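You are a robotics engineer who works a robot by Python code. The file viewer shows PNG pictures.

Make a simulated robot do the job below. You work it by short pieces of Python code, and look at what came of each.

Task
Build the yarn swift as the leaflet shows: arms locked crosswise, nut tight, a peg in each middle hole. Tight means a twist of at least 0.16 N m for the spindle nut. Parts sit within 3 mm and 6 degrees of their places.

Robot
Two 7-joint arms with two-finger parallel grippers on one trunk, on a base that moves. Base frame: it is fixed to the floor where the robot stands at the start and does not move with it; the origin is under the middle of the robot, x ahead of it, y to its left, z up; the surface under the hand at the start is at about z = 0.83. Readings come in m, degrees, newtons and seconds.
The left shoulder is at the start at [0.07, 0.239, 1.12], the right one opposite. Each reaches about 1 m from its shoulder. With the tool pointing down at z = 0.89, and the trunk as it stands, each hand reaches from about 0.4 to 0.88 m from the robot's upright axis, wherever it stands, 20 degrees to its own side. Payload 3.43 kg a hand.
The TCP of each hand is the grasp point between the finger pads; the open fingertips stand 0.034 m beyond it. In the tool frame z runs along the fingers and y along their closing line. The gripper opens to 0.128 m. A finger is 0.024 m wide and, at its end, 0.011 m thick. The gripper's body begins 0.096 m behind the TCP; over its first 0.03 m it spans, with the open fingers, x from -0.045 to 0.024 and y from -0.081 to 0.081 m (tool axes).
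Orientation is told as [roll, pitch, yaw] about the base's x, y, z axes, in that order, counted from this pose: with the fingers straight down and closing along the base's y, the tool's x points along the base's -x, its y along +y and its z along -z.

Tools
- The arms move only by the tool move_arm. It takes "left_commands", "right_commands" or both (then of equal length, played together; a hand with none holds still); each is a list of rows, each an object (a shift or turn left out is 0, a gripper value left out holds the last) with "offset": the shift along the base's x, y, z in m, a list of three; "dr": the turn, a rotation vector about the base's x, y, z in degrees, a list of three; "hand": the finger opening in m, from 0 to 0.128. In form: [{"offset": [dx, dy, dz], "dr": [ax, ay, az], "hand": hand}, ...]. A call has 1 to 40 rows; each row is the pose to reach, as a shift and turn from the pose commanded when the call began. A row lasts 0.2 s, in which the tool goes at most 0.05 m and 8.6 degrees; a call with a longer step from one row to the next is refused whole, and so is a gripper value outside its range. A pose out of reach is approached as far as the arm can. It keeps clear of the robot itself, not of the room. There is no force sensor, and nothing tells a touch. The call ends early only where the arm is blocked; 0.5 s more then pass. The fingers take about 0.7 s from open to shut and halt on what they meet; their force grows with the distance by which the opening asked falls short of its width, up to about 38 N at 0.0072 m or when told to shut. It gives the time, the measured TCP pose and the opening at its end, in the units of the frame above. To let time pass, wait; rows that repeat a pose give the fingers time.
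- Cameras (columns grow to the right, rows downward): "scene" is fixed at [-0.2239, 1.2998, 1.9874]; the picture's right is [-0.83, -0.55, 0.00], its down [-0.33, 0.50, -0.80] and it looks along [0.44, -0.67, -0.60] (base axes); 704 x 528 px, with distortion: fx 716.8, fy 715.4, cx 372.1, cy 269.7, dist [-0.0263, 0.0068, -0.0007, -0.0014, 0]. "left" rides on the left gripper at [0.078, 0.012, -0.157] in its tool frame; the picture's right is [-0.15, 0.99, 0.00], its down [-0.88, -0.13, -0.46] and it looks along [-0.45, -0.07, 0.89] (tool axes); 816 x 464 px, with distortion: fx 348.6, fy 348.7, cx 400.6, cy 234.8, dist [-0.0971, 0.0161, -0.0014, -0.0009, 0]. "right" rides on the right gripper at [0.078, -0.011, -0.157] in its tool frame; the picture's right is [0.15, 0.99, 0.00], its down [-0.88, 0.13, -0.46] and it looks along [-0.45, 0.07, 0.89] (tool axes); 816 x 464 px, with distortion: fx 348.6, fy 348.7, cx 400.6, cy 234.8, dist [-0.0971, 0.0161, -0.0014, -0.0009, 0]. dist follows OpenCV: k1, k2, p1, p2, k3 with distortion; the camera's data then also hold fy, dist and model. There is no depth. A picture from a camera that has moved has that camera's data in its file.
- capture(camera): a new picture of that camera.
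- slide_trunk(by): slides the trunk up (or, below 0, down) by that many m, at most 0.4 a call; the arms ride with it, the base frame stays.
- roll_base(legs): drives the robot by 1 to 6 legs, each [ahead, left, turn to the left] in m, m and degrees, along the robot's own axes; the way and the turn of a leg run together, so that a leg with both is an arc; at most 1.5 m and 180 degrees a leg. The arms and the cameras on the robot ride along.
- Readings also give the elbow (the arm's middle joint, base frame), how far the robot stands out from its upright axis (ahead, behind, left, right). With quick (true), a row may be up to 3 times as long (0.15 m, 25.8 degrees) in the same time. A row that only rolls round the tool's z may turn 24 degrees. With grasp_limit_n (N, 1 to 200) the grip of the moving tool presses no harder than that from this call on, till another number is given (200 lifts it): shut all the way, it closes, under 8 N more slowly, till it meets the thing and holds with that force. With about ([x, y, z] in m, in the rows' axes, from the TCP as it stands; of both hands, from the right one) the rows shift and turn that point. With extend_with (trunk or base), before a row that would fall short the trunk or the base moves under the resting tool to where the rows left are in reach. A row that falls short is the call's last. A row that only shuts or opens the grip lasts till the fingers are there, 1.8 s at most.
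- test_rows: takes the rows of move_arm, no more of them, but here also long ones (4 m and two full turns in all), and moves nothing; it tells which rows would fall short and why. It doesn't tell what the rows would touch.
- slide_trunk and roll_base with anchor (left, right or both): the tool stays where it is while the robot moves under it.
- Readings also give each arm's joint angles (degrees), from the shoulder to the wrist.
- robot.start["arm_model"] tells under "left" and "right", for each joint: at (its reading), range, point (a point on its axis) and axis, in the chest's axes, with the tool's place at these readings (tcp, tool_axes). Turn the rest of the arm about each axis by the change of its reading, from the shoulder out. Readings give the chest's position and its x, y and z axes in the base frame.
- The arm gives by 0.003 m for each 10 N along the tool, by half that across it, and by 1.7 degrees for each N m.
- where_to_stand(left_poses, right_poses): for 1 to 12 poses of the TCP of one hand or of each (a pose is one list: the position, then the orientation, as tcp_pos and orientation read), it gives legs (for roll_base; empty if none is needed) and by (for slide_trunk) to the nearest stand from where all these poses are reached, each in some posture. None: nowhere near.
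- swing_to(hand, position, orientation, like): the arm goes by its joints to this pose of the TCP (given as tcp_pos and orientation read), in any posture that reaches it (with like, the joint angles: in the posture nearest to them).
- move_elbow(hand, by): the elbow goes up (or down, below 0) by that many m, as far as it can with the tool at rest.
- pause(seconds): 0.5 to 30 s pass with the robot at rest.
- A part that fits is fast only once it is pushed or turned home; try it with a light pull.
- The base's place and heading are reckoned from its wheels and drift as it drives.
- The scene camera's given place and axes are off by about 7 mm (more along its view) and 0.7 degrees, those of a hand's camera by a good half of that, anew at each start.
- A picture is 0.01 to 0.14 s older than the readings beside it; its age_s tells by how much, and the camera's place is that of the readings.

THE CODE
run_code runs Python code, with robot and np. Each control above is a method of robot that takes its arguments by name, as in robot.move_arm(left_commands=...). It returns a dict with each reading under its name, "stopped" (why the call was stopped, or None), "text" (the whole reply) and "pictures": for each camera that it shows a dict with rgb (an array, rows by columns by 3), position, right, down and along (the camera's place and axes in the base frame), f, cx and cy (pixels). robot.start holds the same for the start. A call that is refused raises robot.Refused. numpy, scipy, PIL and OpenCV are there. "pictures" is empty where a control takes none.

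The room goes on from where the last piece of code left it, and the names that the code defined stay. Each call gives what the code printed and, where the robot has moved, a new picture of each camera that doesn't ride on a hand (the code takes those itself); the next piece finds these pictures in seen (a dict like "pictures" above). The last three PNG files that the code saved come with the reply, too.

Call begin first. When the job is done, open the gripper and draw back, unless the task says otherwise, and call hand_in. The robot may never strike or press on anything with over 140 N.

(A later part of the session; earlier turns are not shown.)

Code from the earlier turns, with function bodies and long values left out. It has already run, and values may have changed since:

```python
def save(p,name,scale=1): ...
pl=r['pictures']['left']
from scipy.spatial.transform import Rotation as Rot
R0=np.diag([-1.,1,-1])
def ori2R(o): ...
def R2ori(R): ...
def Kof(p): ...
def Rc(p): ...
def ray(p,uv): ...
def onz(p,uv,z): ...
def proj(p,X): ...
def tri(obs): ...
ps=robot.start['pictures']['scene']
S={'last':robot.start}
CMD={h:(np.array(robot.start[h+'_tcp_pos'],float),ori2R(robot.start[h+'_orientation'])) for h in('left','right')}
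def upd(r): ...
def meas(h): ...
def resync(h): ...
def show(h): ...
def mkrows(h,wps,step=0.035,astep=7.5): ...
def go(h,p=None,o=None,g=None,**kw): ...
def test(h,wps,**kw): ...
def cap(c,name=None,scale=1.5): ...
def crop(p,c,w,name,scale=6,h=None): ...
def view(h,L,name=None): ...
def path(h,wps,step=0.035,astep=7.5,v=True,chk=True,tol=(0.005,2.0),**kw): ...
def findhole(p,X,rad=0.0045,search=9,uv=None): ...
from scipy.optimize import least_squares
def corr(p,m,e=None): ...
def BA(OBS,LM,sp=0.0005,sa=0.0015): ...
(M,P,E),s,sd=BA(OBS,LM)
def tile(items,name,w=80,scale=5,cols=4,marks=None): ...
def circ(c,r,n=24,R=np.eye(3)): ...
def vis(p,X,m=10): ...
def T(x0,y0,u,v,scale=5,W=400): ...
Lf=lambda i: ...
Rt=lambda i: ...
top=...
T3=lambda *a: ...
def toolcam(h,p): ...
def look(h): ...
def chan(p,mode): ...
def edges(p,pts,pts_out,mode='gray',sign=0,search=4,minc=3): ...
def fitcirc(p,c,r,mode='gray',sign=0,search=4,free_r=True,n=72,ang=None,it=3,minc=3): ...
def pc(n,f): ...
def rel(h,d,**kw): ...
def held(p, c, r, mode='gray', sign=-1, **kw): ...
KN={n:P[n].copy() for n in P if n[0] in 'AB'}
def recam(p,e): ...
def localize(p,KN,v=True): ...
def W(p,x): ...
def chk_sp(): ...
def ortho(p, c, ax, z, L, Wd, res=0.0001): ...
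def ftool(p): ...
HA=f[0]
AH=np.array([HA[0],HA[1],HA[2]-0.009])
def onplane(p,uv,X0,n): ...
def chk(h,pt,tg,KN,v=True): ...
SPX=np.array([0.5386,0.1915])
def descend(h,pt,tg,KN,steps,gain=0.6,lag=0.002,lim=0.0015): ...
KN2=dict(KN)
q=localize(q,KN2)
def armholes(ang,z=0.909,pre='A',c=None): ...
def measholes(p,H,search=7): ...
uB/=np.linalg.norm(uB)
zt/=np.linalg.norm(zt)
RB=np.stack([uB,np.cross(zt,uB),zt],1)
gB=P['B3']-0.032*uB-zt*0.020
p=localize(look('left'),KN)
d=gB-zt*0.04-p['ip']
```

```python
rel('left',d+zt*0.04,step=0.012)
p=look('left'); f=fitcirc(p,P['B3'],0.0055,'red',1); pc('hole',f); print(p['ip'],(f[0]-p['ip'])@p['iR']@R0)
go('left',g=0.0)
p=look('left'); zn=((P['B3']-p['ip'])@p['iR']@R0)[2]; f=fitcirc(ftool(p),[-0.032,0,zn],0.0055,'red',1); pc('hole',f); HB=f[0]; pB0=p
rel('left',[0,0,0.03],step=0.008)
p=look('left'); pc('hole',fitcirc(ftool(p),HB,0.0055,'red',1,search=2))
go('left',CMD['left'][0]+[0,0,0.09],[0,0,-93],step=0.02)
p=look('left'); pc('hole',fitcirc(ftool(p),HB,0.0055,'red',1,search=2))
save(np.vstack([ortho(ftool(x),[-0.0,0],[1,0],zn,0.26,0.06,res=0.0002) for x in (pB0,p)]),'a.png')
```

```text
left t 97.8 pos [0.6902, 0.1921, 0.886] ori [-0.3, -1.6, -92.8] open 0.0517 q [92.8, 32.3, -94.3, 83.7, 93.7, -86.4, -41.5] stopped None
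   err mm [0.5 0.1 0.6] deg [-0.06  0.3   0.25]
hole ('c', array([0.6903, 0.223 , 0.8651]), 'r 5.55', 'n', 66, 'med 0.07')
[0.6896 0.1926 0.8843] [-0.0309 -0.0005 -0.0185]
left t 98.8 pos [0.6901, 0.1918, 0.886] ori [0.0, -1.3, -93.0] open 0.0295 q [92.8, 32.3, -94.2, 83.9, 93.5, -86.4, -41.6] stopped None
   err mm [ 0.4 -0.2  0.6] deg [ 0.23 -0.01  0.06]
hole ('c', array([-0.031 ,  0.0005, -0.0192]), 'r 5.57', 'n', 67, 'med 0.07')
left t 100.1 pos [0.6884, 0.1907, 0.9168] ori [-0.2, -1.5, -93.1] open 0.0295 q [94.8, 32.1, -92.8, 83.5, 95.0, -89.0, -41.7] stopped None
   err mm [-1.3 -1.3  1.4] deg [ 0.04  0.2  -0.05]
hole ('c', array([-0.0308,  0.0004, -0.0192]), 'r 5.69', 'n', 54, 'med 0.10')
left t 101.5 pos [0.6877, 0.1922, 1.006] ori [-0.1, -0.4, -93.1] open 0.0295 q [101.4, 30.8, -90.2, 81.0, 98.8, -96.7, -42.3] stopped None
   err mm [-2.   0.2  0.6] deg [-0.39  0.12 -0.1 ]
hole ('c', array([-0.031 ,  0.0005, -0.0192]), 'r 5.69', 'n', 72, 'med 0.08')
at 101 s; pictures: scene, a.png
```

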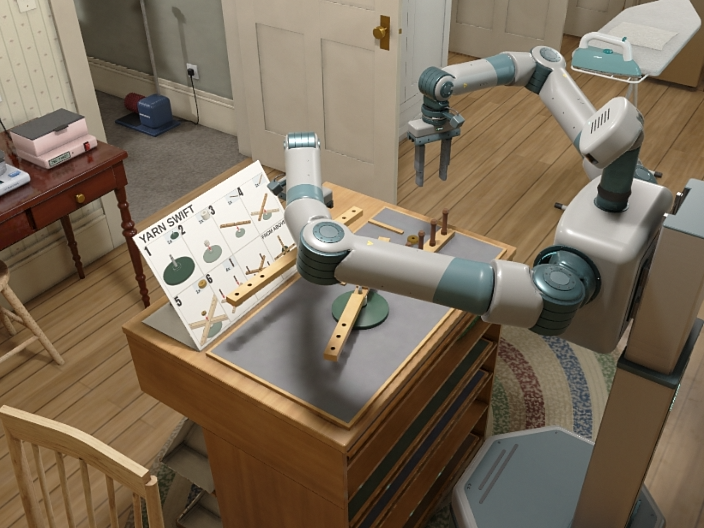

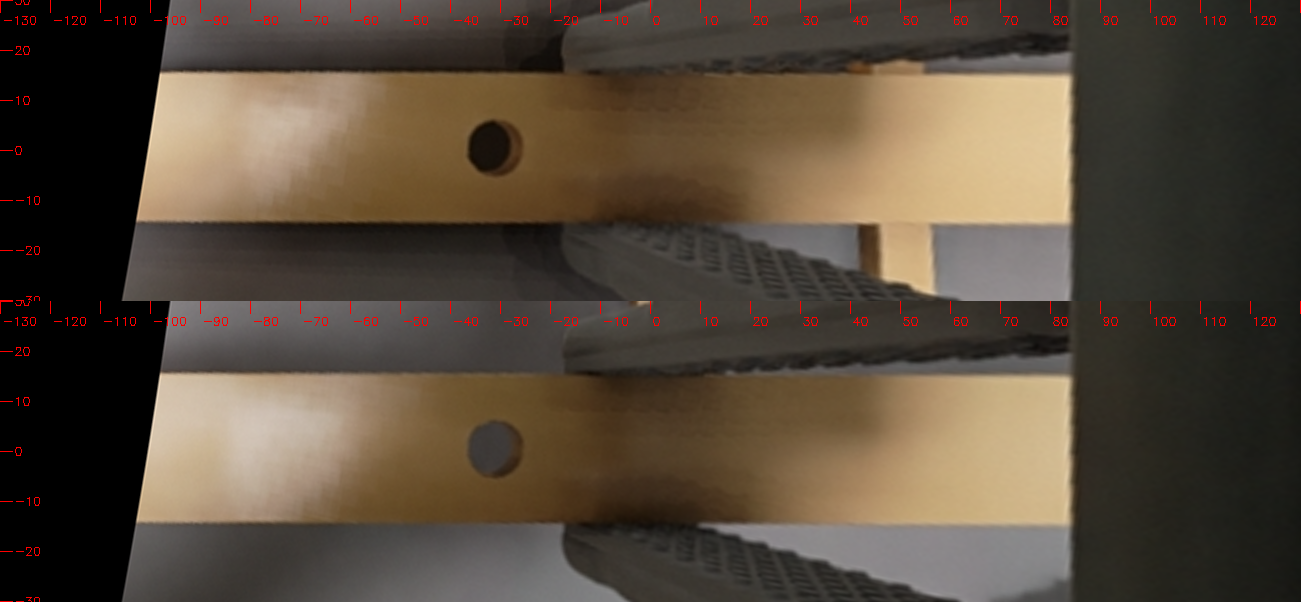

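```python
BH=np.array([HB[0],HB[1],HB[2]-0.009])  # underside of the hole (notch ceiling)
R1=ori2R([0,0,-93]); t1=np.r_[SPX,0.978]-R1@R0@BH
go('left',t1,R1,step=0.025)
wps=[]
for yaw in np.linspace(-93,18,9)[1:]:
    R=ori2R([0,0,yaw]); wps.append((np.r_[SPX,0.978]-R@R0@BH,R))
path('left',wps,astep=5)
p=look('left'); save(p,'a.png',1.5)
pc('rim',fitcirc(p,[*SPX,0.852],0.0698,'green',-1,free_r=False,search=6))
measholes(p,armholes(-72.25))
q=look('right'); save(q,'b.png',1.5); measholes(q,armholes(-72.25))
```

```text
left t 103.4 pos [0.534, 0.1608, 1.0074] ori [-0.2, 0.2, -93.1] open 0.0295 q [104.3, 37.8, -89.0, 113.0, 104.1, -94.6, -17.2] stopped None
   err mm [-2.5  0.2  1.2] deg [ 0.21  0.19 -0.1 ]
left t 108.8 pos [0.5673, 0.2012, 1.0078] ori [-0.1, -0.1, 17.8] open 0.0295 q [111.3, 40.9, -99.7, 107.9, 106.3, -89.1, 83.3] stopped None
   err mm [-0.9  0.6  1.6] deg [-0.06 -0.13 -0.2 ]
rim ('c', array([0.5389, 0.1922, 0.852 ]), 'r 69.80', 'n', 23, 'med 0.20')
    A0 [ 0.6022 -0.0069  0.909 ] r 208.4 ang -72.22
    A1 [0.5901 0.0311 0.909 ] r 168.5 ang -72.21
    A2 [0.5778 0.069  0.909 ] r 128.6 ang -72.26
    A4 [0.4982 0.3162 0.909 ] r 131.1 ang 107.94
    A5 [0.4859 0.3542 0.909 ] r 171.0 ang 107.94
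    A6 [0.4737 0.3923 0.909 ] r 211.0 ang 107.92
    A0 [ 0.603  -0.0081  0.909 ] r 209.7 ang -72.13
    A1 [0.5908 0.0301 0.909 ] r 169.6 ang -72.09
    A2 [0.5784 0.0683 0.909 ] r 129.5 ang -72.09
at 109 s; pictures: scene, a.png, b.png
```

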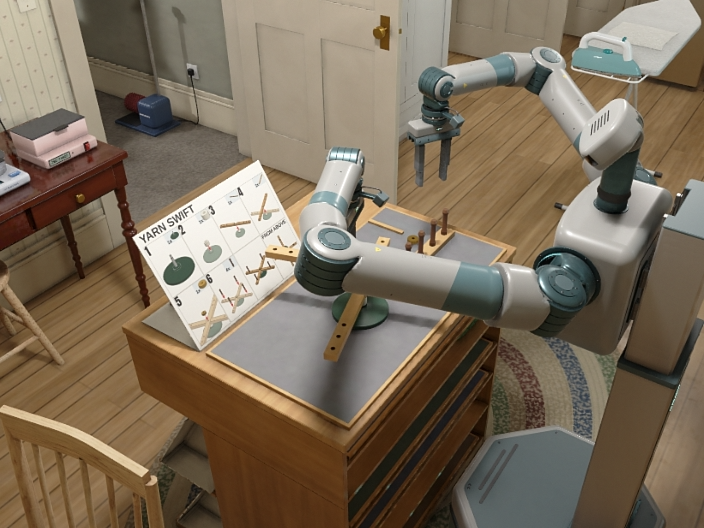

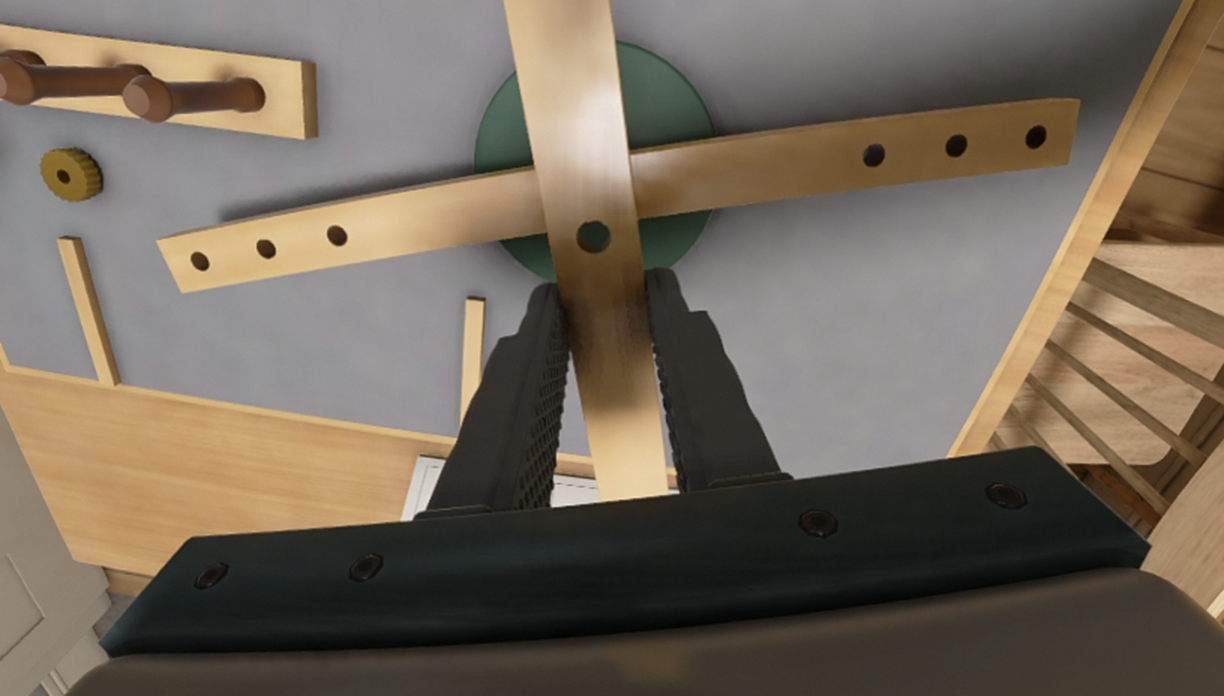

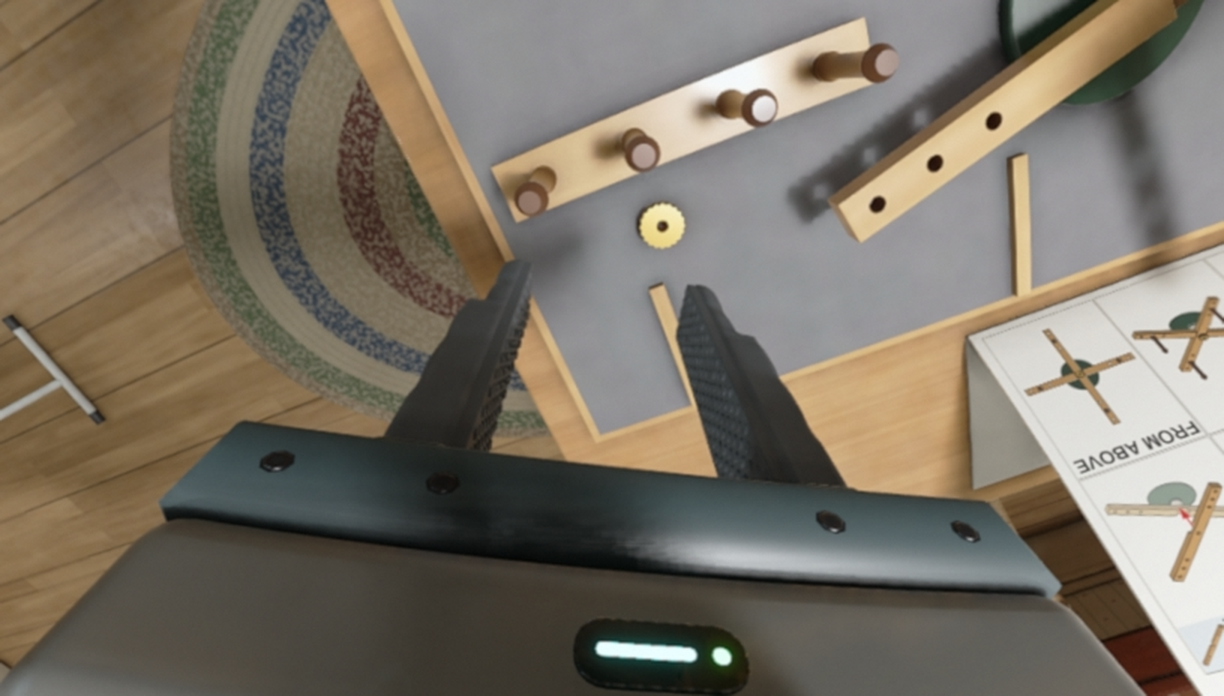

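```python
KA=armholes(-72.15)
p,d=chk('left',BH,SPX,KA)
rel('left',[d[0],d[1],-0.040],step=0.012); p,d=chk('left',BH,SPX,KA)
o=R2ori(p['iR']); dyaw=18.08-o[2]; print('dyaw',dyaw)
Rz=Rot.from_euler('z',dyaw,degrees=True).as_matrix()
go('left',CMD['left'][0]+[0.8*d[0],0.8*d[1],0.9295-W(p,BH)[2]],Rz@CMD['left'][1]); p,d=chk('left',BH,SPX,KA)
tile([(p,W(p,BH),'')],'a.png',w=100,scale=7,cols=1,marks=np.r_[circ(W(p,HB),0.0055),circ(top,0.003)])
```

```text
loc ['A0', 'A1', 'A2', 'A4', 'A5', 'A6'] dp [ 0.51 -1.    0.33] dr [-0.04 -0.01 -0.01] rms 0.04
  rim (array([0.5394, 0.191 ]), 26)  pt [0.539  0.1919 0.9785] err mm [-0.4  -0.43] ori [-0.09  0.01 17.91]
left t 110.7 pos [0.5673, 0.2003, 0.966] ori [-0.1, -0.1, 18.3] open 0.0295 q [108.8, 41.0, -102.1, 109.5, 103.1, -85.6, 84.9] stopped None
   err mm [-0.5  0.1 -0.2] deg [-0.06 -0.13  0.3 ]
  loc ['A0', 'A1', 'A2', 'A4', 'A5', 'A6'] dp [ 0.66 -0.7  -1.35] dr [-0.03 -0.02  0.07] rms 0.03
  rim (array([0.5396, 0.1912]), 29)  pt [0.5386 0.1905 0.938 ] err mm [-0.01  0.98] ori [-0.14 -0.16 18.4 ]
dyaw -0.315746345859921
left t 111.4 pos [0.5683, 0.2005, 0.9576] ori [-0.1, 0.0, 17.8] open 0.0295 q [108.0, 41.0, -102.3, 109.7, 102.3, -85.0, 84.6] stopped None
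   err mm [ 0.5 -0.5 -0.1] deg [-0.1  -0.03  0.12]
  loc ['A0', 'A1', 'A2', 'A4', 'A5', 'A6'] dp [ 0.61 -0.17 -0.75] dr [ 0.02 -0.    0.08] rms 0.04
  rim (array([0.5394, 0.1911]), 30)  pt [0.5389 0.1909 0.9291] err mm [-0.34  0.57] ori [-0.11 -0.03 17.88]
at 111 s; pictures: scene, a.png
```

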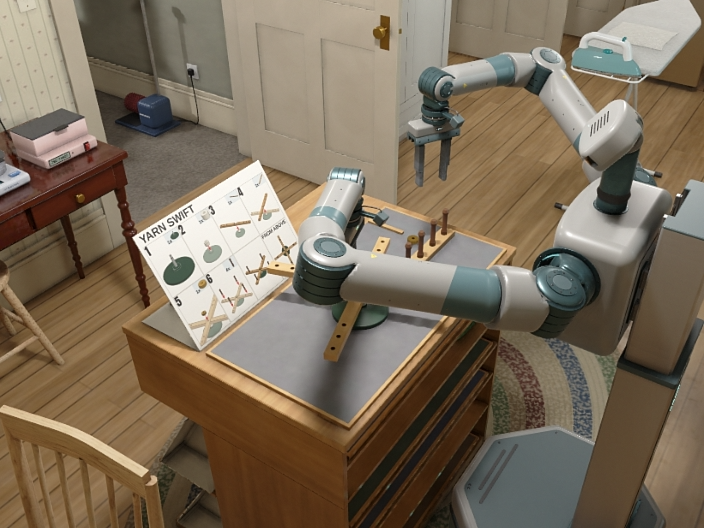

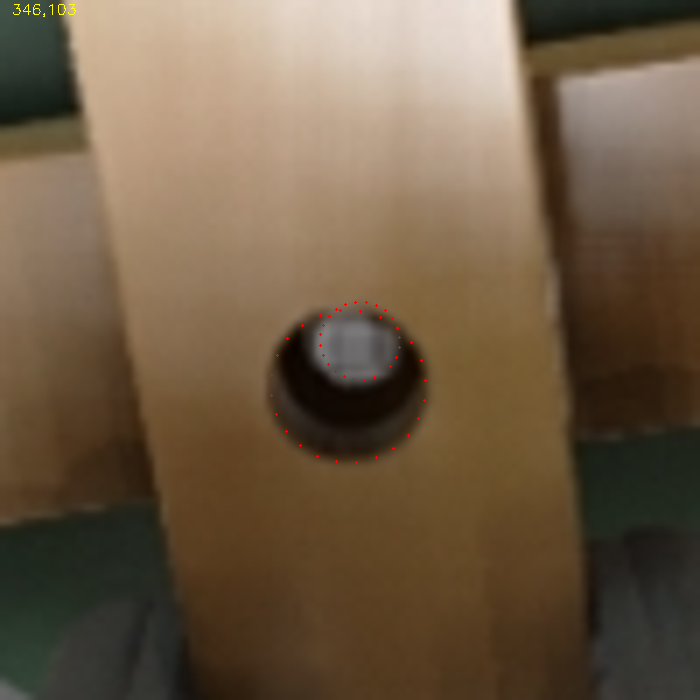

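```python
tg=np.array([0.5390,0.1913])
p,d=descend('left',BH,tg,KA,[0.002,0.004,0.004,0.003,0.003,0.003,0.003,0.003],lag=0.0017)
tile([(p,W(p,BH),'')],'a.png',w=160,scale=5,cols=1,marks=np.r_[circ(W(p,HB),0.0055),circ(top,0.003)])
```

```text
rim (array([0.5394, 0.1911]), 31)  pt [0.5389 0.1909 0.9291] err mm [0.05 0.38] ori [-0.11 -0.03 17.88]
  rim (array([0.5394, 0.1911]), 30)  pt [0.5394 0.1919 0.9275] err mm [-0.38 -0.64] ori [-0.12 -0.02 17.88]
  rim (array([0.5394, 0.1911]), 29)  pt [0.5386 0.1905 0.9244] err mm [0.43 0.84] ori [-0.12 -0.04 17.92]
  rim (array([0.5395, 0.1911]), 31)  pt [0.5395 0.1916 0.92  ] err mm [-0.51 -0.26] ori [-0.13 -0.14 17.89]
  rim (array([0.5393, 0.1911]), 26)  pt [0.539  0.1906 0.9172] err mm [0.02 0.67] ori [-0.14  0.02 17.91]
  rim (array([0.5394, 0.1911]), 30)  pt [0.5386 0.1913 0.9141] err mm [ 0.36 -0.02] ori [-0.14 -0.05 17.9 ]
  rim (array([0.5394, 0.191 ]), 32)  pt [0.5388 0.1909 0.911 ] err mm [0.16 0.4 ] ori [-0.09 -0.05 17.89]
  rim (array([0.5394, 0.191 ]), 29)  pt [0.5385 0.1915 0.9083] err mm [ 0.46 -0.16] ori [-0.17 -0.02 17.96]
  rim (array([0.539 , 0.1909]), 27)  pt [0.539  0.1915 0.9048] err mm [-0.01 -0.2 ] ori [-0.07  0.08 17.98]
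at 117 s; pictures: scene, a.png
```

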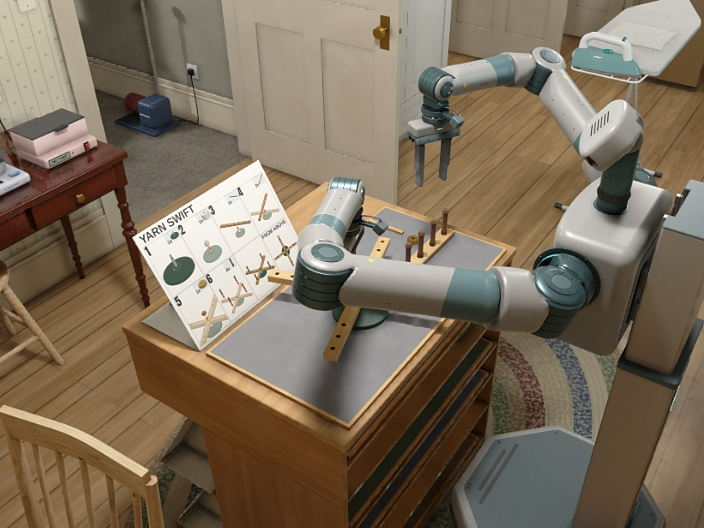

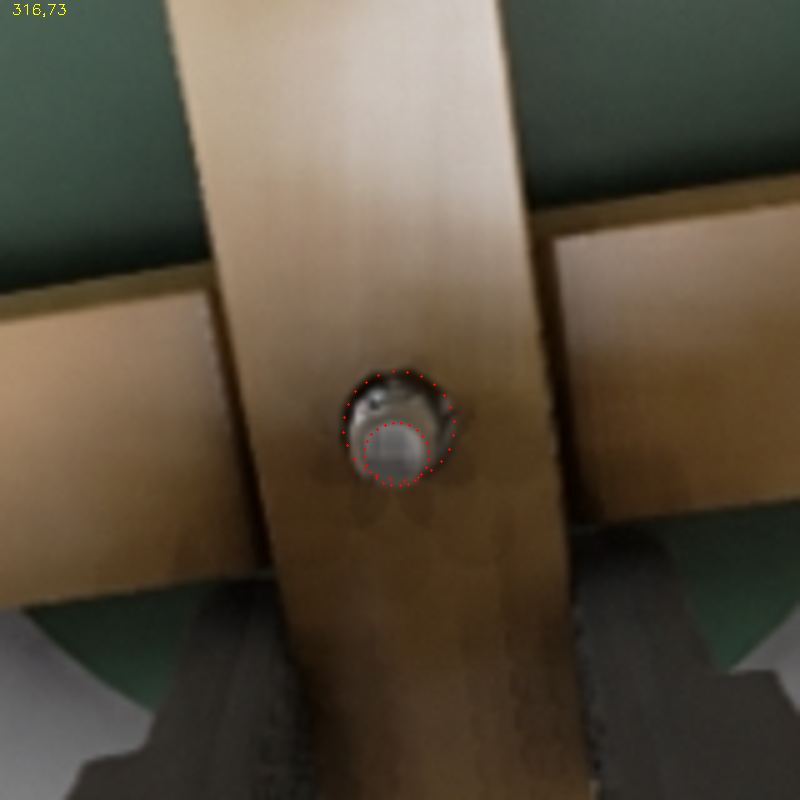

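```python
p,d=descend('left',BH,tg,KA,[0.003,0.0022],lag=0.0025)
show('left')
go('left',g=0.036); go('left',g=0.06)
rel('left',[0,0,0.09],step=0.02)
VC=[]
p=localize(look('left'),KA); VC.append(p); save(p,'a.png',1.5)
go('left',[0.56,0.22,1.06],[0,5,-27],0.128); p=localize(look('left'),KA); VC.append(p); save(p,'b.png',1.5)
measholes(p,armholes(17.85,pre='B'))
```

```text
rim (array([0.5389, 0.1909]), 31)  pt [0.539  0.1915 0.9048] err mm [-0.01 -0.2 ] ori [-0.07  0.08 17.98]
  rim (array([0.539, 0.191]), 30)  pt [0.539  0.1914 0.9018] err mm [-0.03 -0.14] ori [-0.1  -0.01 17.96]
  rim (array([0.5392, 0.1911]), 31)  pt [0.5388 0.1916 0.9003] err mm [ 0.24 -0.32] ori [-0.07 -0.15 17.96]
left t 118.4 pos [0.5667, 0.2005, 0.9291] ori [-0.1, 0.0, 17.8] open 0.0295 q [105.3, 41.2, -103.2, 110.5, 99.4, -83.1, 85.2] stopped None
left t 118.9 pos [0.5673, 0.2013, 0.9278] ori [-0.1, 0.1, 17.8] open 0.0354 q [105.2, 41.1, -103.2, 110.4, 99.4, -83.1, 85.2] stopped None
   err mm [-0.8 -0.2  0.3] deg [-0.13  0.06  0.12]
left t 119.5 pos [0.567, 0.2017, 0.9278] ori [0.0, 0.1, 17.8] open 0.0593 q [105.2, 41.2, -103.2, 110.4, 99.5, -83.1, 85.1] stopped None
   err mm [-1.1  0.2  0.3] deg [-0.03  0.1   0.12]
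left t 121.0 pos [0.5672, 0.2019, 1.0175] ori [0.0, 0.1, 17.8] open 0.0593 q [112.1, 40.6, -99.3, 107.1, 107.4, -90.1, 83.0] stopped None
   err mm [-0.9  0.4 -0. ] deg [-0.03  0.1   0.12]
  loc ['A0', 'A1', 'A2', 'A4', 'A5', 'A6'] dp [-1.05 -0.21 -0.79] dr [0.05 0.03 0.13] rms 0.06
left t 122.7 pos [0.5611, 0.2182, 1.0618] ori [-0.2, 5.3, -26.9] open 0.1282 q [111.7, 40.3, -93.2, 102.4, 111.5, -101.0, 36.2] stopped None
   err mm [ 1.1 -1.8  1.8] deg [-0.04  0.36  0.12]
  loc ['A1', 'A2'] dp [-0.4  -1.24  0.35] dr [-0.02  0.01 -0.01] rms 0.06
    B0 [0.7396 0.2554 0.909 ] r 210.9 ang 17.63
    B1 [0.7013 0.2434 0.909 ] r 170.8 ang 17.68
    B2 [0.663  0.2312 0.909 ] r 130.6 ang 17.69
    B4 [0.4147 0.1526 0.909 ] r 129.8 ang -162.56
    B5 [0.3765 0.1404 0.909 ] r 170.0 ang -162.51
    B6 [0.3384 0.1284 0.909 ] r 209.9 ang -162.51
at 123 s; pictures: scene, a.png, b.png
```

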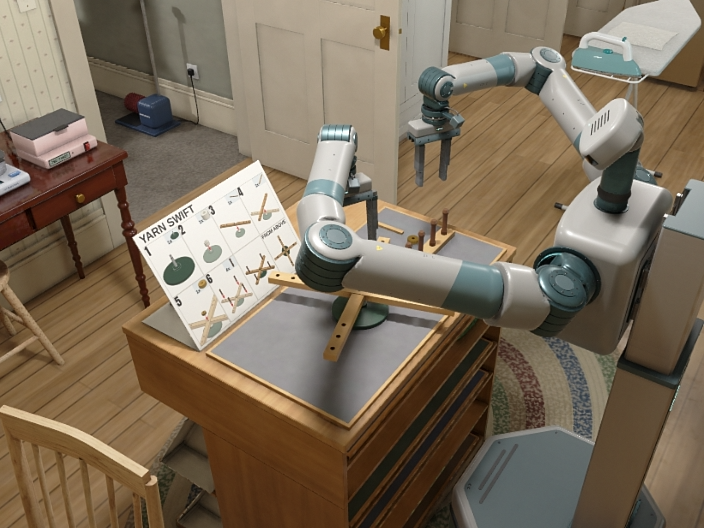

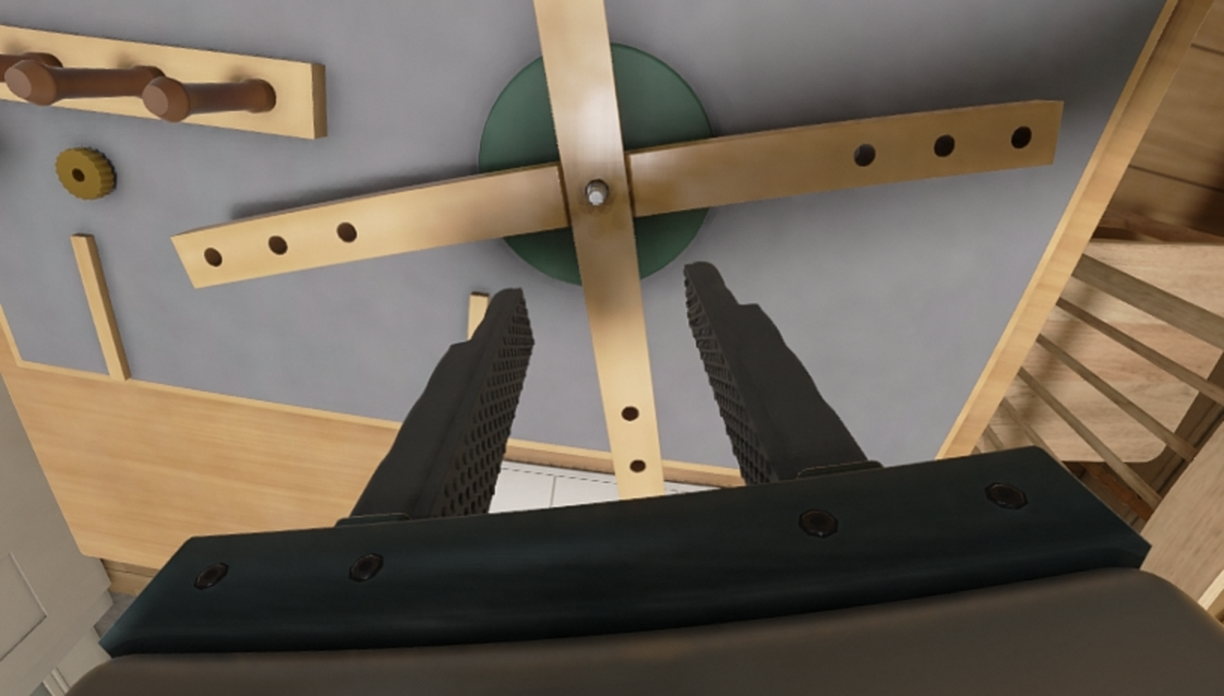

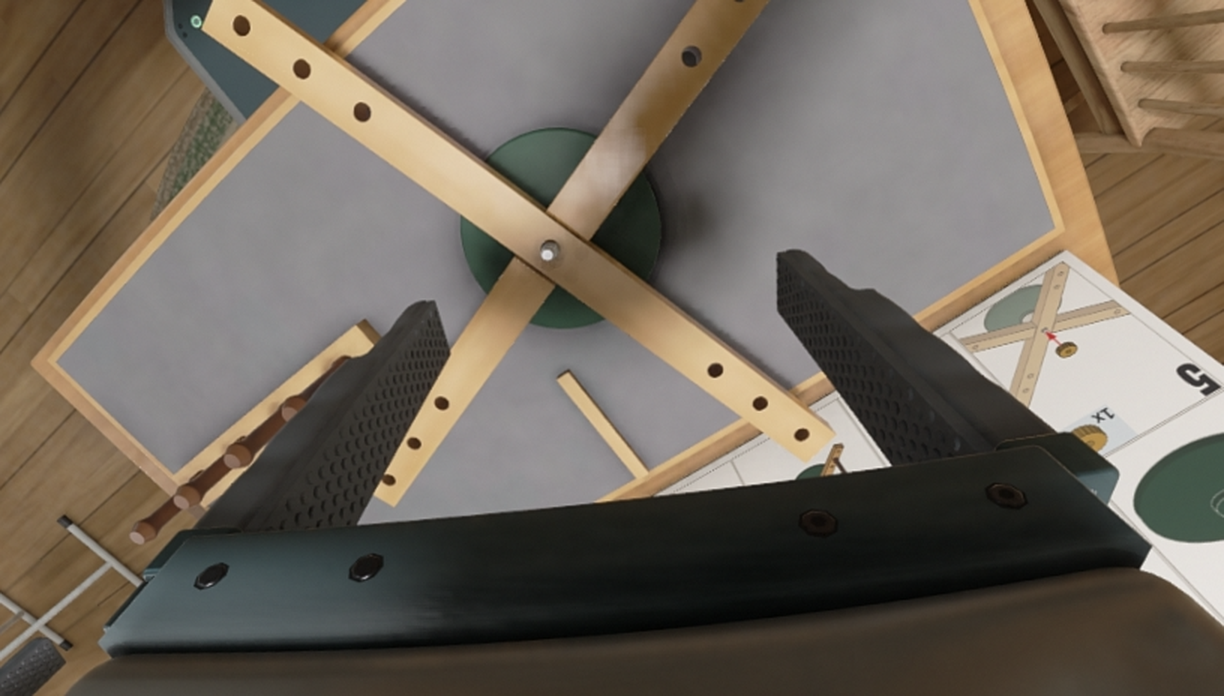

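```python
print(tri([(ps,(149,479)),(pl,(1160/1.5,56/1.5))]),tri([(ps,(3,407)),(pl,(1108/1.5,405/1.5))]))
KC={**armholes(-72.2,z=0.9092,c=np.array([0.5388,0.1914])),**armholes(17.65,z=0.9094,pre='B',c=np.array([0.5388,0.1914]))}
test('left',[([0.56,0.35,1.06],[0,-20,-70]),([0.56,0.35,1.0],[0,-45,-95])])
```

```text
(array([0.5809, 0.842 , 0.8755]), [array([-1.4, -0.6]), array([-1.2, -1.9])]) (array([0.9473, 0.8903, 0.888 ]), [array([0.7, 0.7]), array([0.5, 1. ])])
every row is in reach
at 123 s; pictures: scene
```

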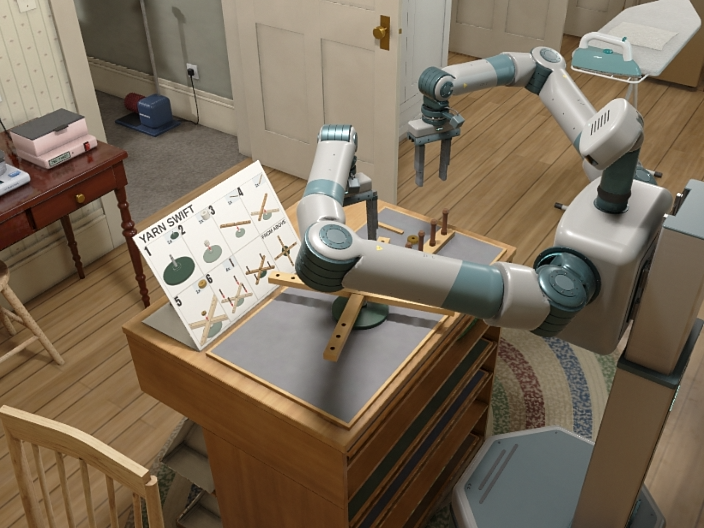

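```python
path('left',[([0.56,0.35,1.06],[0,-20,-70]),([0.56,0.35,1.0],[0,-45,-95])],tol=(0.006,2))
pO=localize(look('left'),KC); save(np.ascontiguousarray(pO['rgb'][::-1,::-1]),'a.png',1.5)
go('right',[0.583,-0.134,1.0],[0,0,0],0.052)
go('right',[0.583,-0.134,0.925],step=0.02)
p=look('right'); f=fitcirc(p,P['nut'],0.004,'red',1); pc('nut',f); d=f[0]-p['ip']; print(d); save(p,'b.png',1.5)
```

```text
left t 125.7 pos [0.5586, 0.3501, 1.0012] ori [-0.1, -45.1, -94.8] open 0.1282 q [88.6, 68.9, -79.7, 94.1, 132.1, -82.3, -69.2] stopped None
   err mm [-1.4  0.1  1.2] deg [-0.09  0.08  0.13]
few landmarks 1
right t 127.3 pos [0.5808, -0.1347, 1.0006] ori [-0.3, -0.1, 0.1] open 0.0518 q [106.9, 32.4, -94.9, 103.4, -75.6, 90.8, -109.5] stopped None
   err mm [-2.2 -0.7  0.6] deg [-0.3 -0.1  0.1]
right t 128.6 pos [0.5807, -0.1341, 0.9271] ori [-0.4, -0.1, 0.0] open 0.0518 q [101.1, 32.8, -98.3, 105.9, -82.0, 85.4, -107.8] stopped None
   err mm [-2.3 -0.1  2.1] deg [-0.4 -0.1 -0. ]
nut ('c', array([ 0.5836, -0.1343,  0.8561]), 'r 4.07', 'n', 72, 'med 0.02')
[ 0.0028  0.0007 -0.0713]
at 129 s; pictures: scene, a.png, b.png
```

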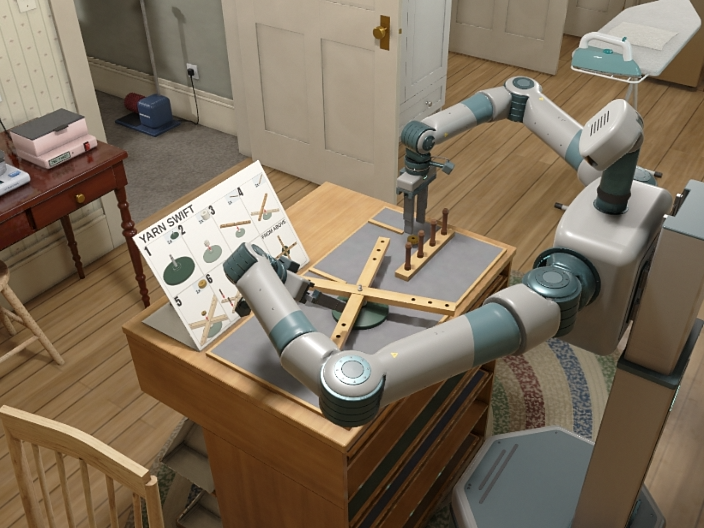

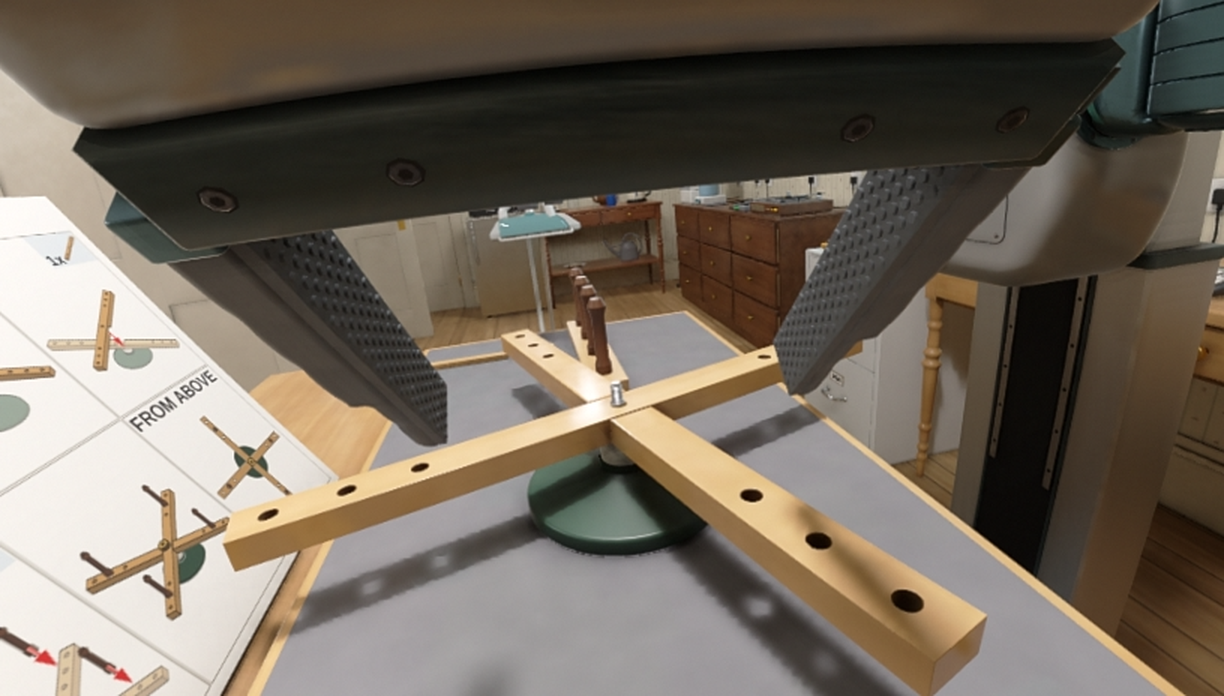

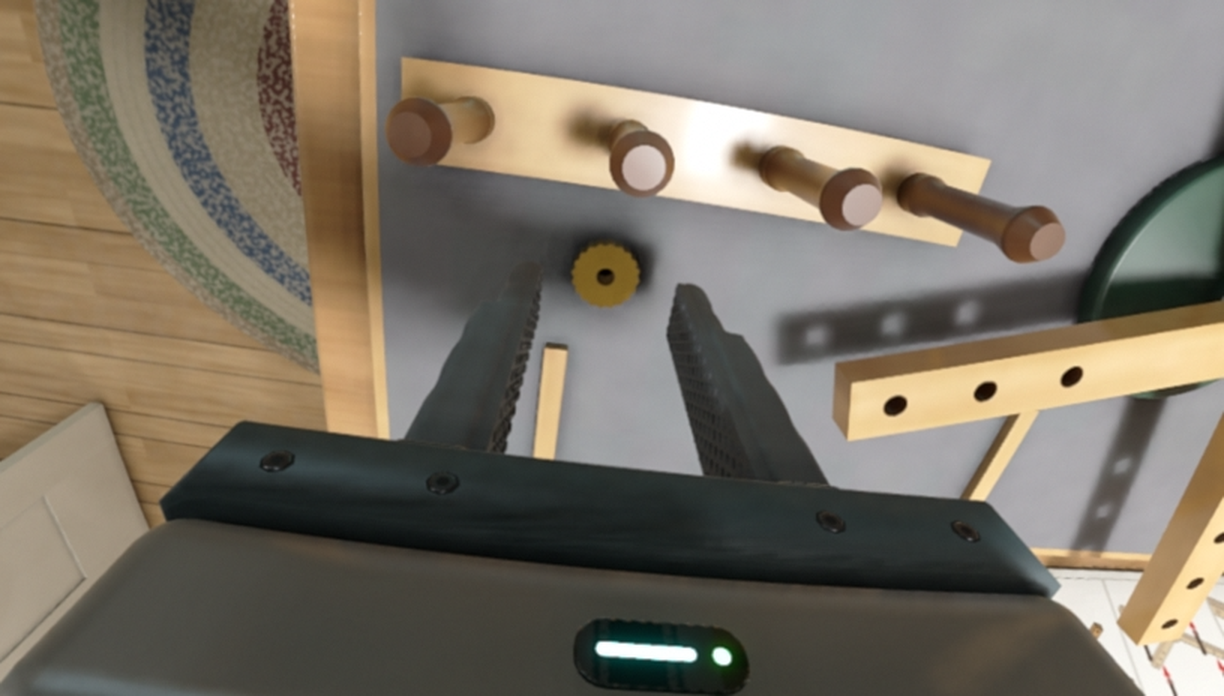

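```python
rel('right',[d[0],d[1],-0.030],step=0.012)
p=look('right'); f=fitcirc(p,P['nut'],0.004,'red',1); d=f[0]-p['ip']; print(d)
rel('right',[0.8*d[0],0.8*d[1],d[2]+0.0235],step=0.008)
p=look('right'); f=fitcirc(p,P['nut'],0.004,'red',1); d=f[0]-p['ip']; print(d)
if np.linalg.norm(d[:2])>0.0005:
    rel('right',[0.7*d[0],0.7*d[1],0]); p=look('right'); f=fitcirc(p,P['nut'],0.004,'red',1); d=f[0]-p['ip']; print(d)
go('right',g=0.0,grasp_limit_n=15)
p=look('right'); zn=P['nut'][2]-0.5*(p['ip'][2]+p['tp'][2]); print(zn,p['ip'],p['tp'])
f=fitcirc(ftool(p),[0,0,zn],0.004,'red',1); pc('hole',f); HN=f[0]
pc('outer',fitcirc(ftool(p),HN,0.0152,'rbn',-1))
rel('right',[0,0,0.12],step=0.025)
p=look('right'); pc('hole',fitcirc(ftool(p),HN,0.004,'red',1,search=2)); pc('outer',fitcirc(ftool(p),HN,0.0152,'rbn',-1))
save(ortho(ftool(p),[0,0],[1,0],zn,0.06,0.06),'a.png')
```

```text
right t 129.6 pos [0.5844, -0.1335, 0.8962] ori [-0.4, -0.1, 0.0] open 0.0518 q [99.2, 32.4, -100.3, 105.4, -84.3, 82.8, -108.0] stopped None
   err mm [-1.4 -0.2  1.2] deg [-0.4 -0.1 -0. ]
[-0.0022 -0.0006 -0.038 ]
right t 130.3 pos [0.5828, -0.1348, 0.8822] ori [-0.3, -0.1, 0.0] open 0.0518 q [97.9, 32.6, -100.8, 106.0, -85.7, 82.0, -107.5] stopped None
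   err mm [-1.2 -0.9  1.7] deg [-0.3 -0.1 -0. ]
[ 0.0004  0.0003 -0.0246]
right t 130.6 pos [0.5827, -0.1347, 0.8821] ori [-0.3, -0.1, 0.0] open 0.0518 q [97.9, 32.6, -100.9, 106.0, -85.7, 81.9, -107.5] stopped None
   err mm [-1.6 -1.1  1.6] deg [-0.3 -0.1 -0. ]
[ 0.0005  0.0002 -0.0246]
right t 132.4 pos [0.5833, -0.1348, 0.8821] ori [-0.3, -0.4, 0.0] open 0.0282 q [97.9, 32.6, -100.8, 105.9, -85.9, 81.9, -107.5] stopped None
   err mm [-1.  -1.2  1.6] deg [-0.3 -0.4 -0. ]
-0.025213246957093705 [ 0.5843 -0.1342  0.8806] [ 0.5833 -0.1348  0.8821]
hole ('c', array([ 0.0003,  0.0004, -0.0252]), 'r 4.15', 'n', 72, 'med 0.03')
outer ('c', array([-0.0004,  0.0004, -0.0252]), 'r 15.61', 'n', 45, 'med 0.23')
right t 133.8 pos [0.5811, -0.1373, 1.0003] ori [-0.3, -0.3, 0.0] open 0.0282 q [106.8, 32.6, -95.0, 103.6, -75.7, 90.7, -109.5] stopped None
   err mm [-3.2 -3.7 -0.2] deg [-0.3 -0.3 -0. ]
hole ('c', array([ 0.0004,  0.0006, -0.0252]), 'r 4.06', 'n', 47, 'med 0.06')
outer ('c', array([ 0.    ,  0.0004, -0.0252]), 'r 14.88', 'n', 51, 'med 0.25')
at 134 s; pictures: scene, a.png
```

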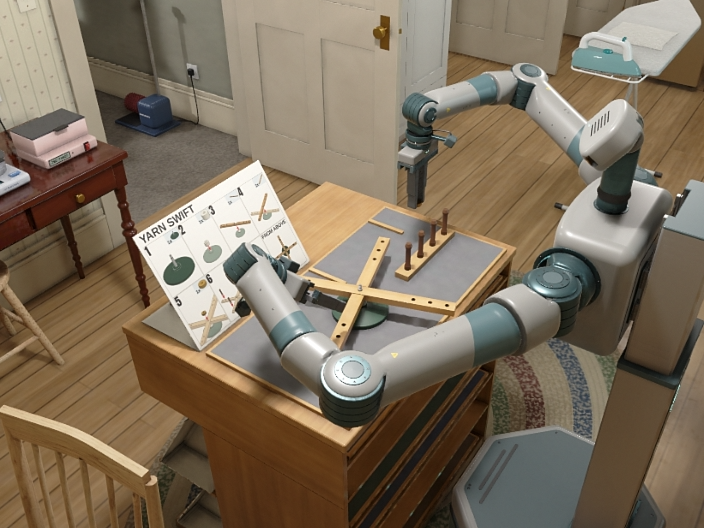

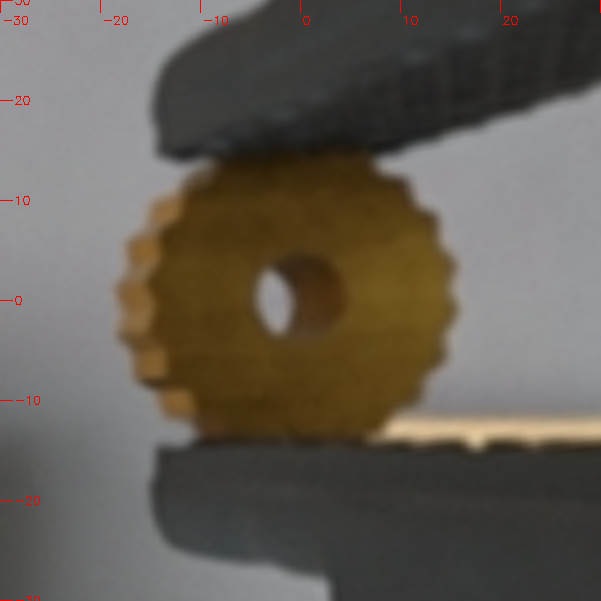

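```python
NB=HN-[0,0,0.014]
SPX=np.array([0.5388,0.1914]); top[:2]=SPX
go('right',[0.5388,0.1914,1.0],[0,0,55])
go('right',[0.5388,0.1914,0.975],step=0.012)
p,d=chk('right',NB,SPX,KC)
rel('right',[d[0],d[1],0]); p,d=chk('right',NB,SPX,KC)
save(p,'a.png',1.5); q=look('left'); save(np.ascontiguousarray(q['rgb'][::-1,::-1]),'b.png',1.5)
```

```text
right t 136.4 pos [0.5386, 0.191, 1.0016] ori [0.2, -0.1, 55.1] open 0.0282 q [103.8, -8.4, -89.3, 77.1, -76.5, 91.4, -149.2] stopped None
   err mm [-0.2 -0.4  1.6] deg [0.2  0.11 0.1 ]
right t 137.6 pos [0.5371, 0.1914, 0.9763] ori [0.2, -0.2, 54.8] open 0.0282 q [101.9, -8.2, -90.6, 78.2, -78.1, 89.8, -148.6] stopped None
   err mm [-1.7  0.   1.3] deg [ 0.28  0.05 -0.2 ]
  loc ['A2', 'A4', 'B4'] dp [0.49 0.26 0.26] dr [-0.02 -0.07  0.11] rms 0.22
  rim (array([0.539 , 0.1908]), 35)  pt [0.5387 0.1923 0.936 ] err mm [ 0.12 -0.91] ori [ 0.13 -0.15 54.98]
right t 138.2 pos [0.5382, 0.1921, 0.9753] ori [0.2, -0.2, 54.8] open 0.0282 q [101.9, -8.1, -90.6, 78.4, -78.2, 89.7, -148.5] stopped None
   err mm [-0.7  1.6  0.3] deg [ 0.28  0.05 -0.2 ]
  loc ['A2', 'A4', 'B4'] dp [ 0.42  0.84 -0.25] dr [-0.01 -0.07  0.06] rms 0.23
  rim (array([0.5388, 0.1908]), 30)  pt [0.5388 0.1913 0.9357] err mm [-0.02  0.06] ori [ 0.12 -0.13 54.98]
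at 138 s; pictures: scene, a.png, b.png
```

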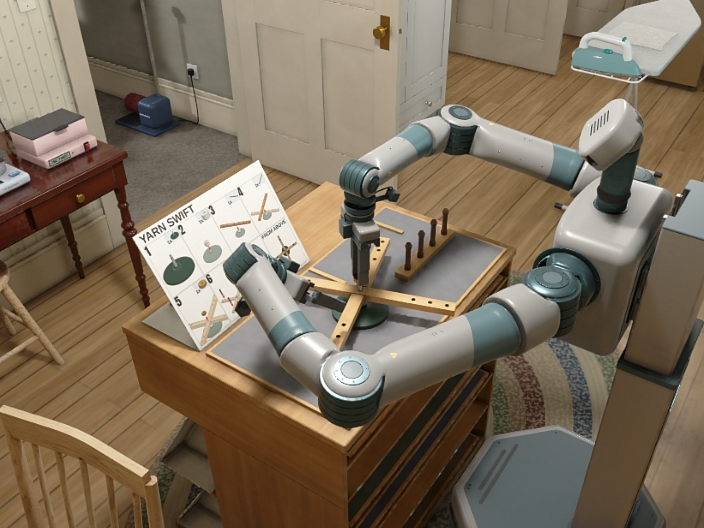

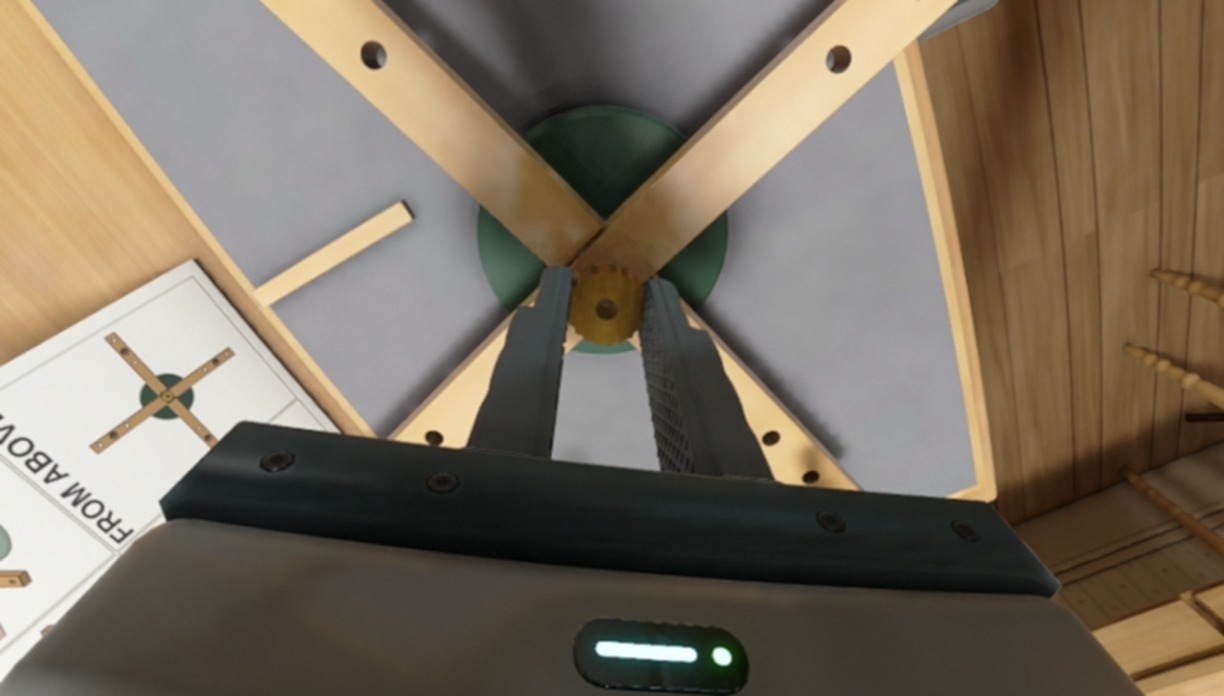

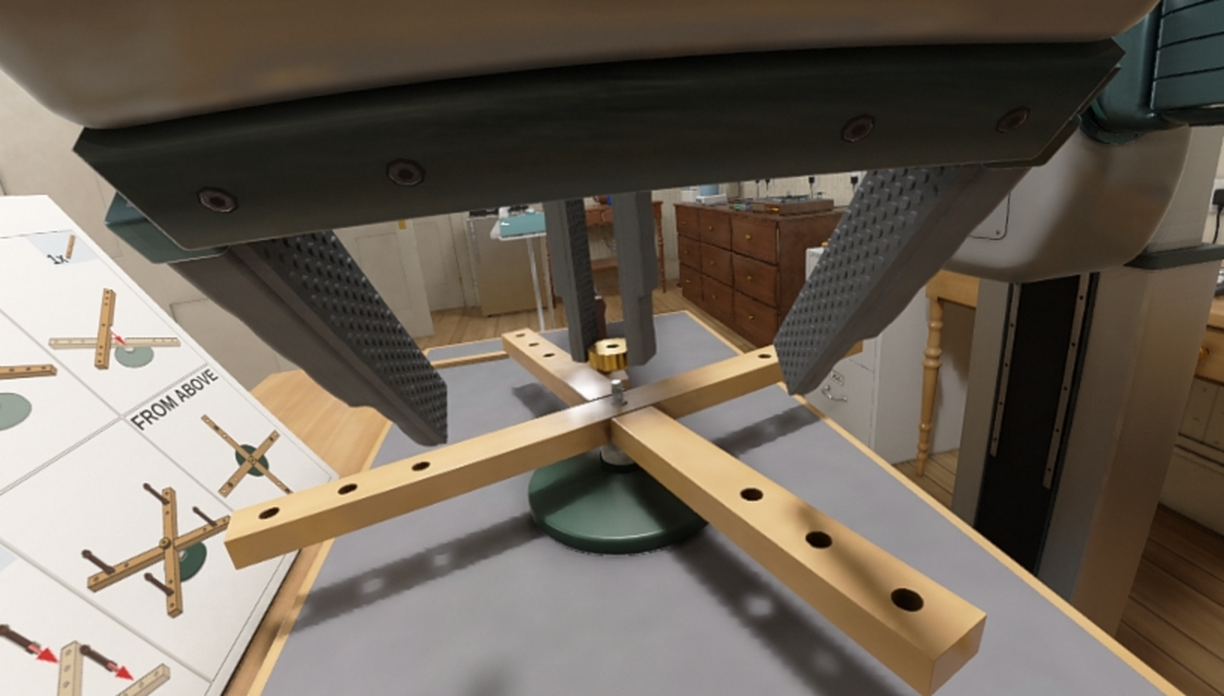

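```python
def findhole2(p,X,r=0.0051,search=5):
    f=fitcirc(p,X,r,'red',1,search=search,free_r=False,n=48,it=4,minc=4)
    if f is None or f[2]<32 or f[3]>0.00025: return None
    return f[0]
def localize(p,KN,v=True,sa=0.0017,syaw=None):
    ob=[]
    for n,X in KN.items():
        if not vis(p,X,9): continue
        c=findhole2(p,X)
        if c is not None: ob.append((n,X,proj(p,c)))
    if len(ob)<2: print('few landmarks',len(ob)); return p
    sv=np.array([sa,sa,syaw or sa])
    f=lambda e:np.r_[(proj(recam(p,e),[o[1] for o in ob]).reshape(-1,2)-[o[2] for o in ob]).ravel()/0.2,e[:3]/0.0012,e[3:]/sv]
    s=least_squares(f,np.zeros(6),x_scale=0.001,loss='soft_l1',f_scale=2)
    if v: print('  loc',[o[0] for o in ob],'dp',np.round(s.x[:3]*1000,2),'dr',np.round(np.degrees(s.x[3:]),2),'rms %.2f'%(np.sqrt(np.mean(s.fun[:-6]**2))*.2))
    q=recam(p,s.x); q['e']=s.x; q['nob']=len(ob); return q
def cmdyaw(h): return R2ori(CMD[h][1])[2]
def wrap(a): return (a+180)%360-180
def roll(h,deg,dz=0,astep=20,**kw):
    p0,Rr=CMD[h]; n=int(np.ceil(abs(deg)/(astep if dz==0 else min(astep,8.4))))
    wps=[(p0+[0,0,dz*i/n],Rot.from_rotvec(-Rr[:,2]*np.radians(deg*i/n)).as_matrix()@Rr) for i in range(1,n+1)]
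    return path(h,wps,astep=24,**kw)
def st(pt=NB):
    p=localize(look('right'),KC,False); b=W(p,pt); o=R2ori(p['iR']); r=S['last']
    print('cmdyaw %.1f'%cmdyaw('right'),'lag cam %.2f read %.2f'%(wrap(o[2]-cmdyaw('right')),wrap(r['right_orientation'][2]-cmdyaw('right'))),'tilt',np.round(o[:2],2),'err',np.round((SPX-b[:2])*1000,2),'z %.4f'%b[2],'cmdz %.4f'%(CMD['right'][0][2]+pt[2]),'n',p.get('nob'),'j7',r['right_joint angles'][6],'open',r['right_opening'])
    return p,SPX-b[:2]
p,d=st()
for i in range(6):
    roll('right',-50,v=False); p,d=st()
for i in range(2):
    roll('right',150,v=False); p,d=st()
```

```text
cmdyaw 55.0 lag cam -0.05 read -0.20 tilt [ 0.13 -0.09] err [-0.11  0.13] z 0.9357 cmdz 0.9358 n 4 j7 -148.5 open 0.0282
cmdyaw 5.0 lag cam 0.38 read 0.20 tilt [-0.04  0.05] err [0.33 0.98] z 0.9349 cmdz 0.9358 n 6 j7 -99.7 open 0.0282
cmdyaw -45.0 lag cam 0.25 read 0.20 tilt [ 0.05 -0.12] err [0.98 1.55] z 0.9346 cmdz 0.9358 n 3 j7 -50.3 open 0.0282
cmdyaw -95.0 lag cam 0.35 read 0.40 tilt [ 0.22 -0.01] err [0.43 2.2 ] z 0.9345 cmdz 0.9358 n 6 j7 -2.4 open 0.0282
cmdyaw -145.0 lag cam 0.33 read 0.20 tilt [0.07 0.06] err [1.61 2.34] z 0.9341 cmdz 0.9358 n 6 j7 45.2 open 0.0282
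cmdyaw 165.0 lag cam 0.43 read 0.40 tilt [ 0.17 -0.13] err [1.52 1.59] z 0.9349 cmdz 0.9358 n 5 j7 90.2 open 0.0282
cmdyaw 115.0 lag cam 0.35 read 0.50 tilt [ 0.1  -0.04] err [1.9  0.93] z 0.9346 cmdz 0.9358 n 6 j7 138.0 open 0.0282
cmdyaw -95.0 lag cam -0.09 read 0.00 tilt [-0.12 -0.32] err [0.81 2.21] z 0.9350 cmdz 0.9358 n 6 j7 -0.8 open 0.0282
cmdyaw 55.0 lag cam -0.06 read -0.10 tilt [0.04 0.14] err [0.14 1.15] z 0.9350 cmdz 0.9358 n 4 j7 -148.1 open 0.0282
at 149 s; pictures: scene
```

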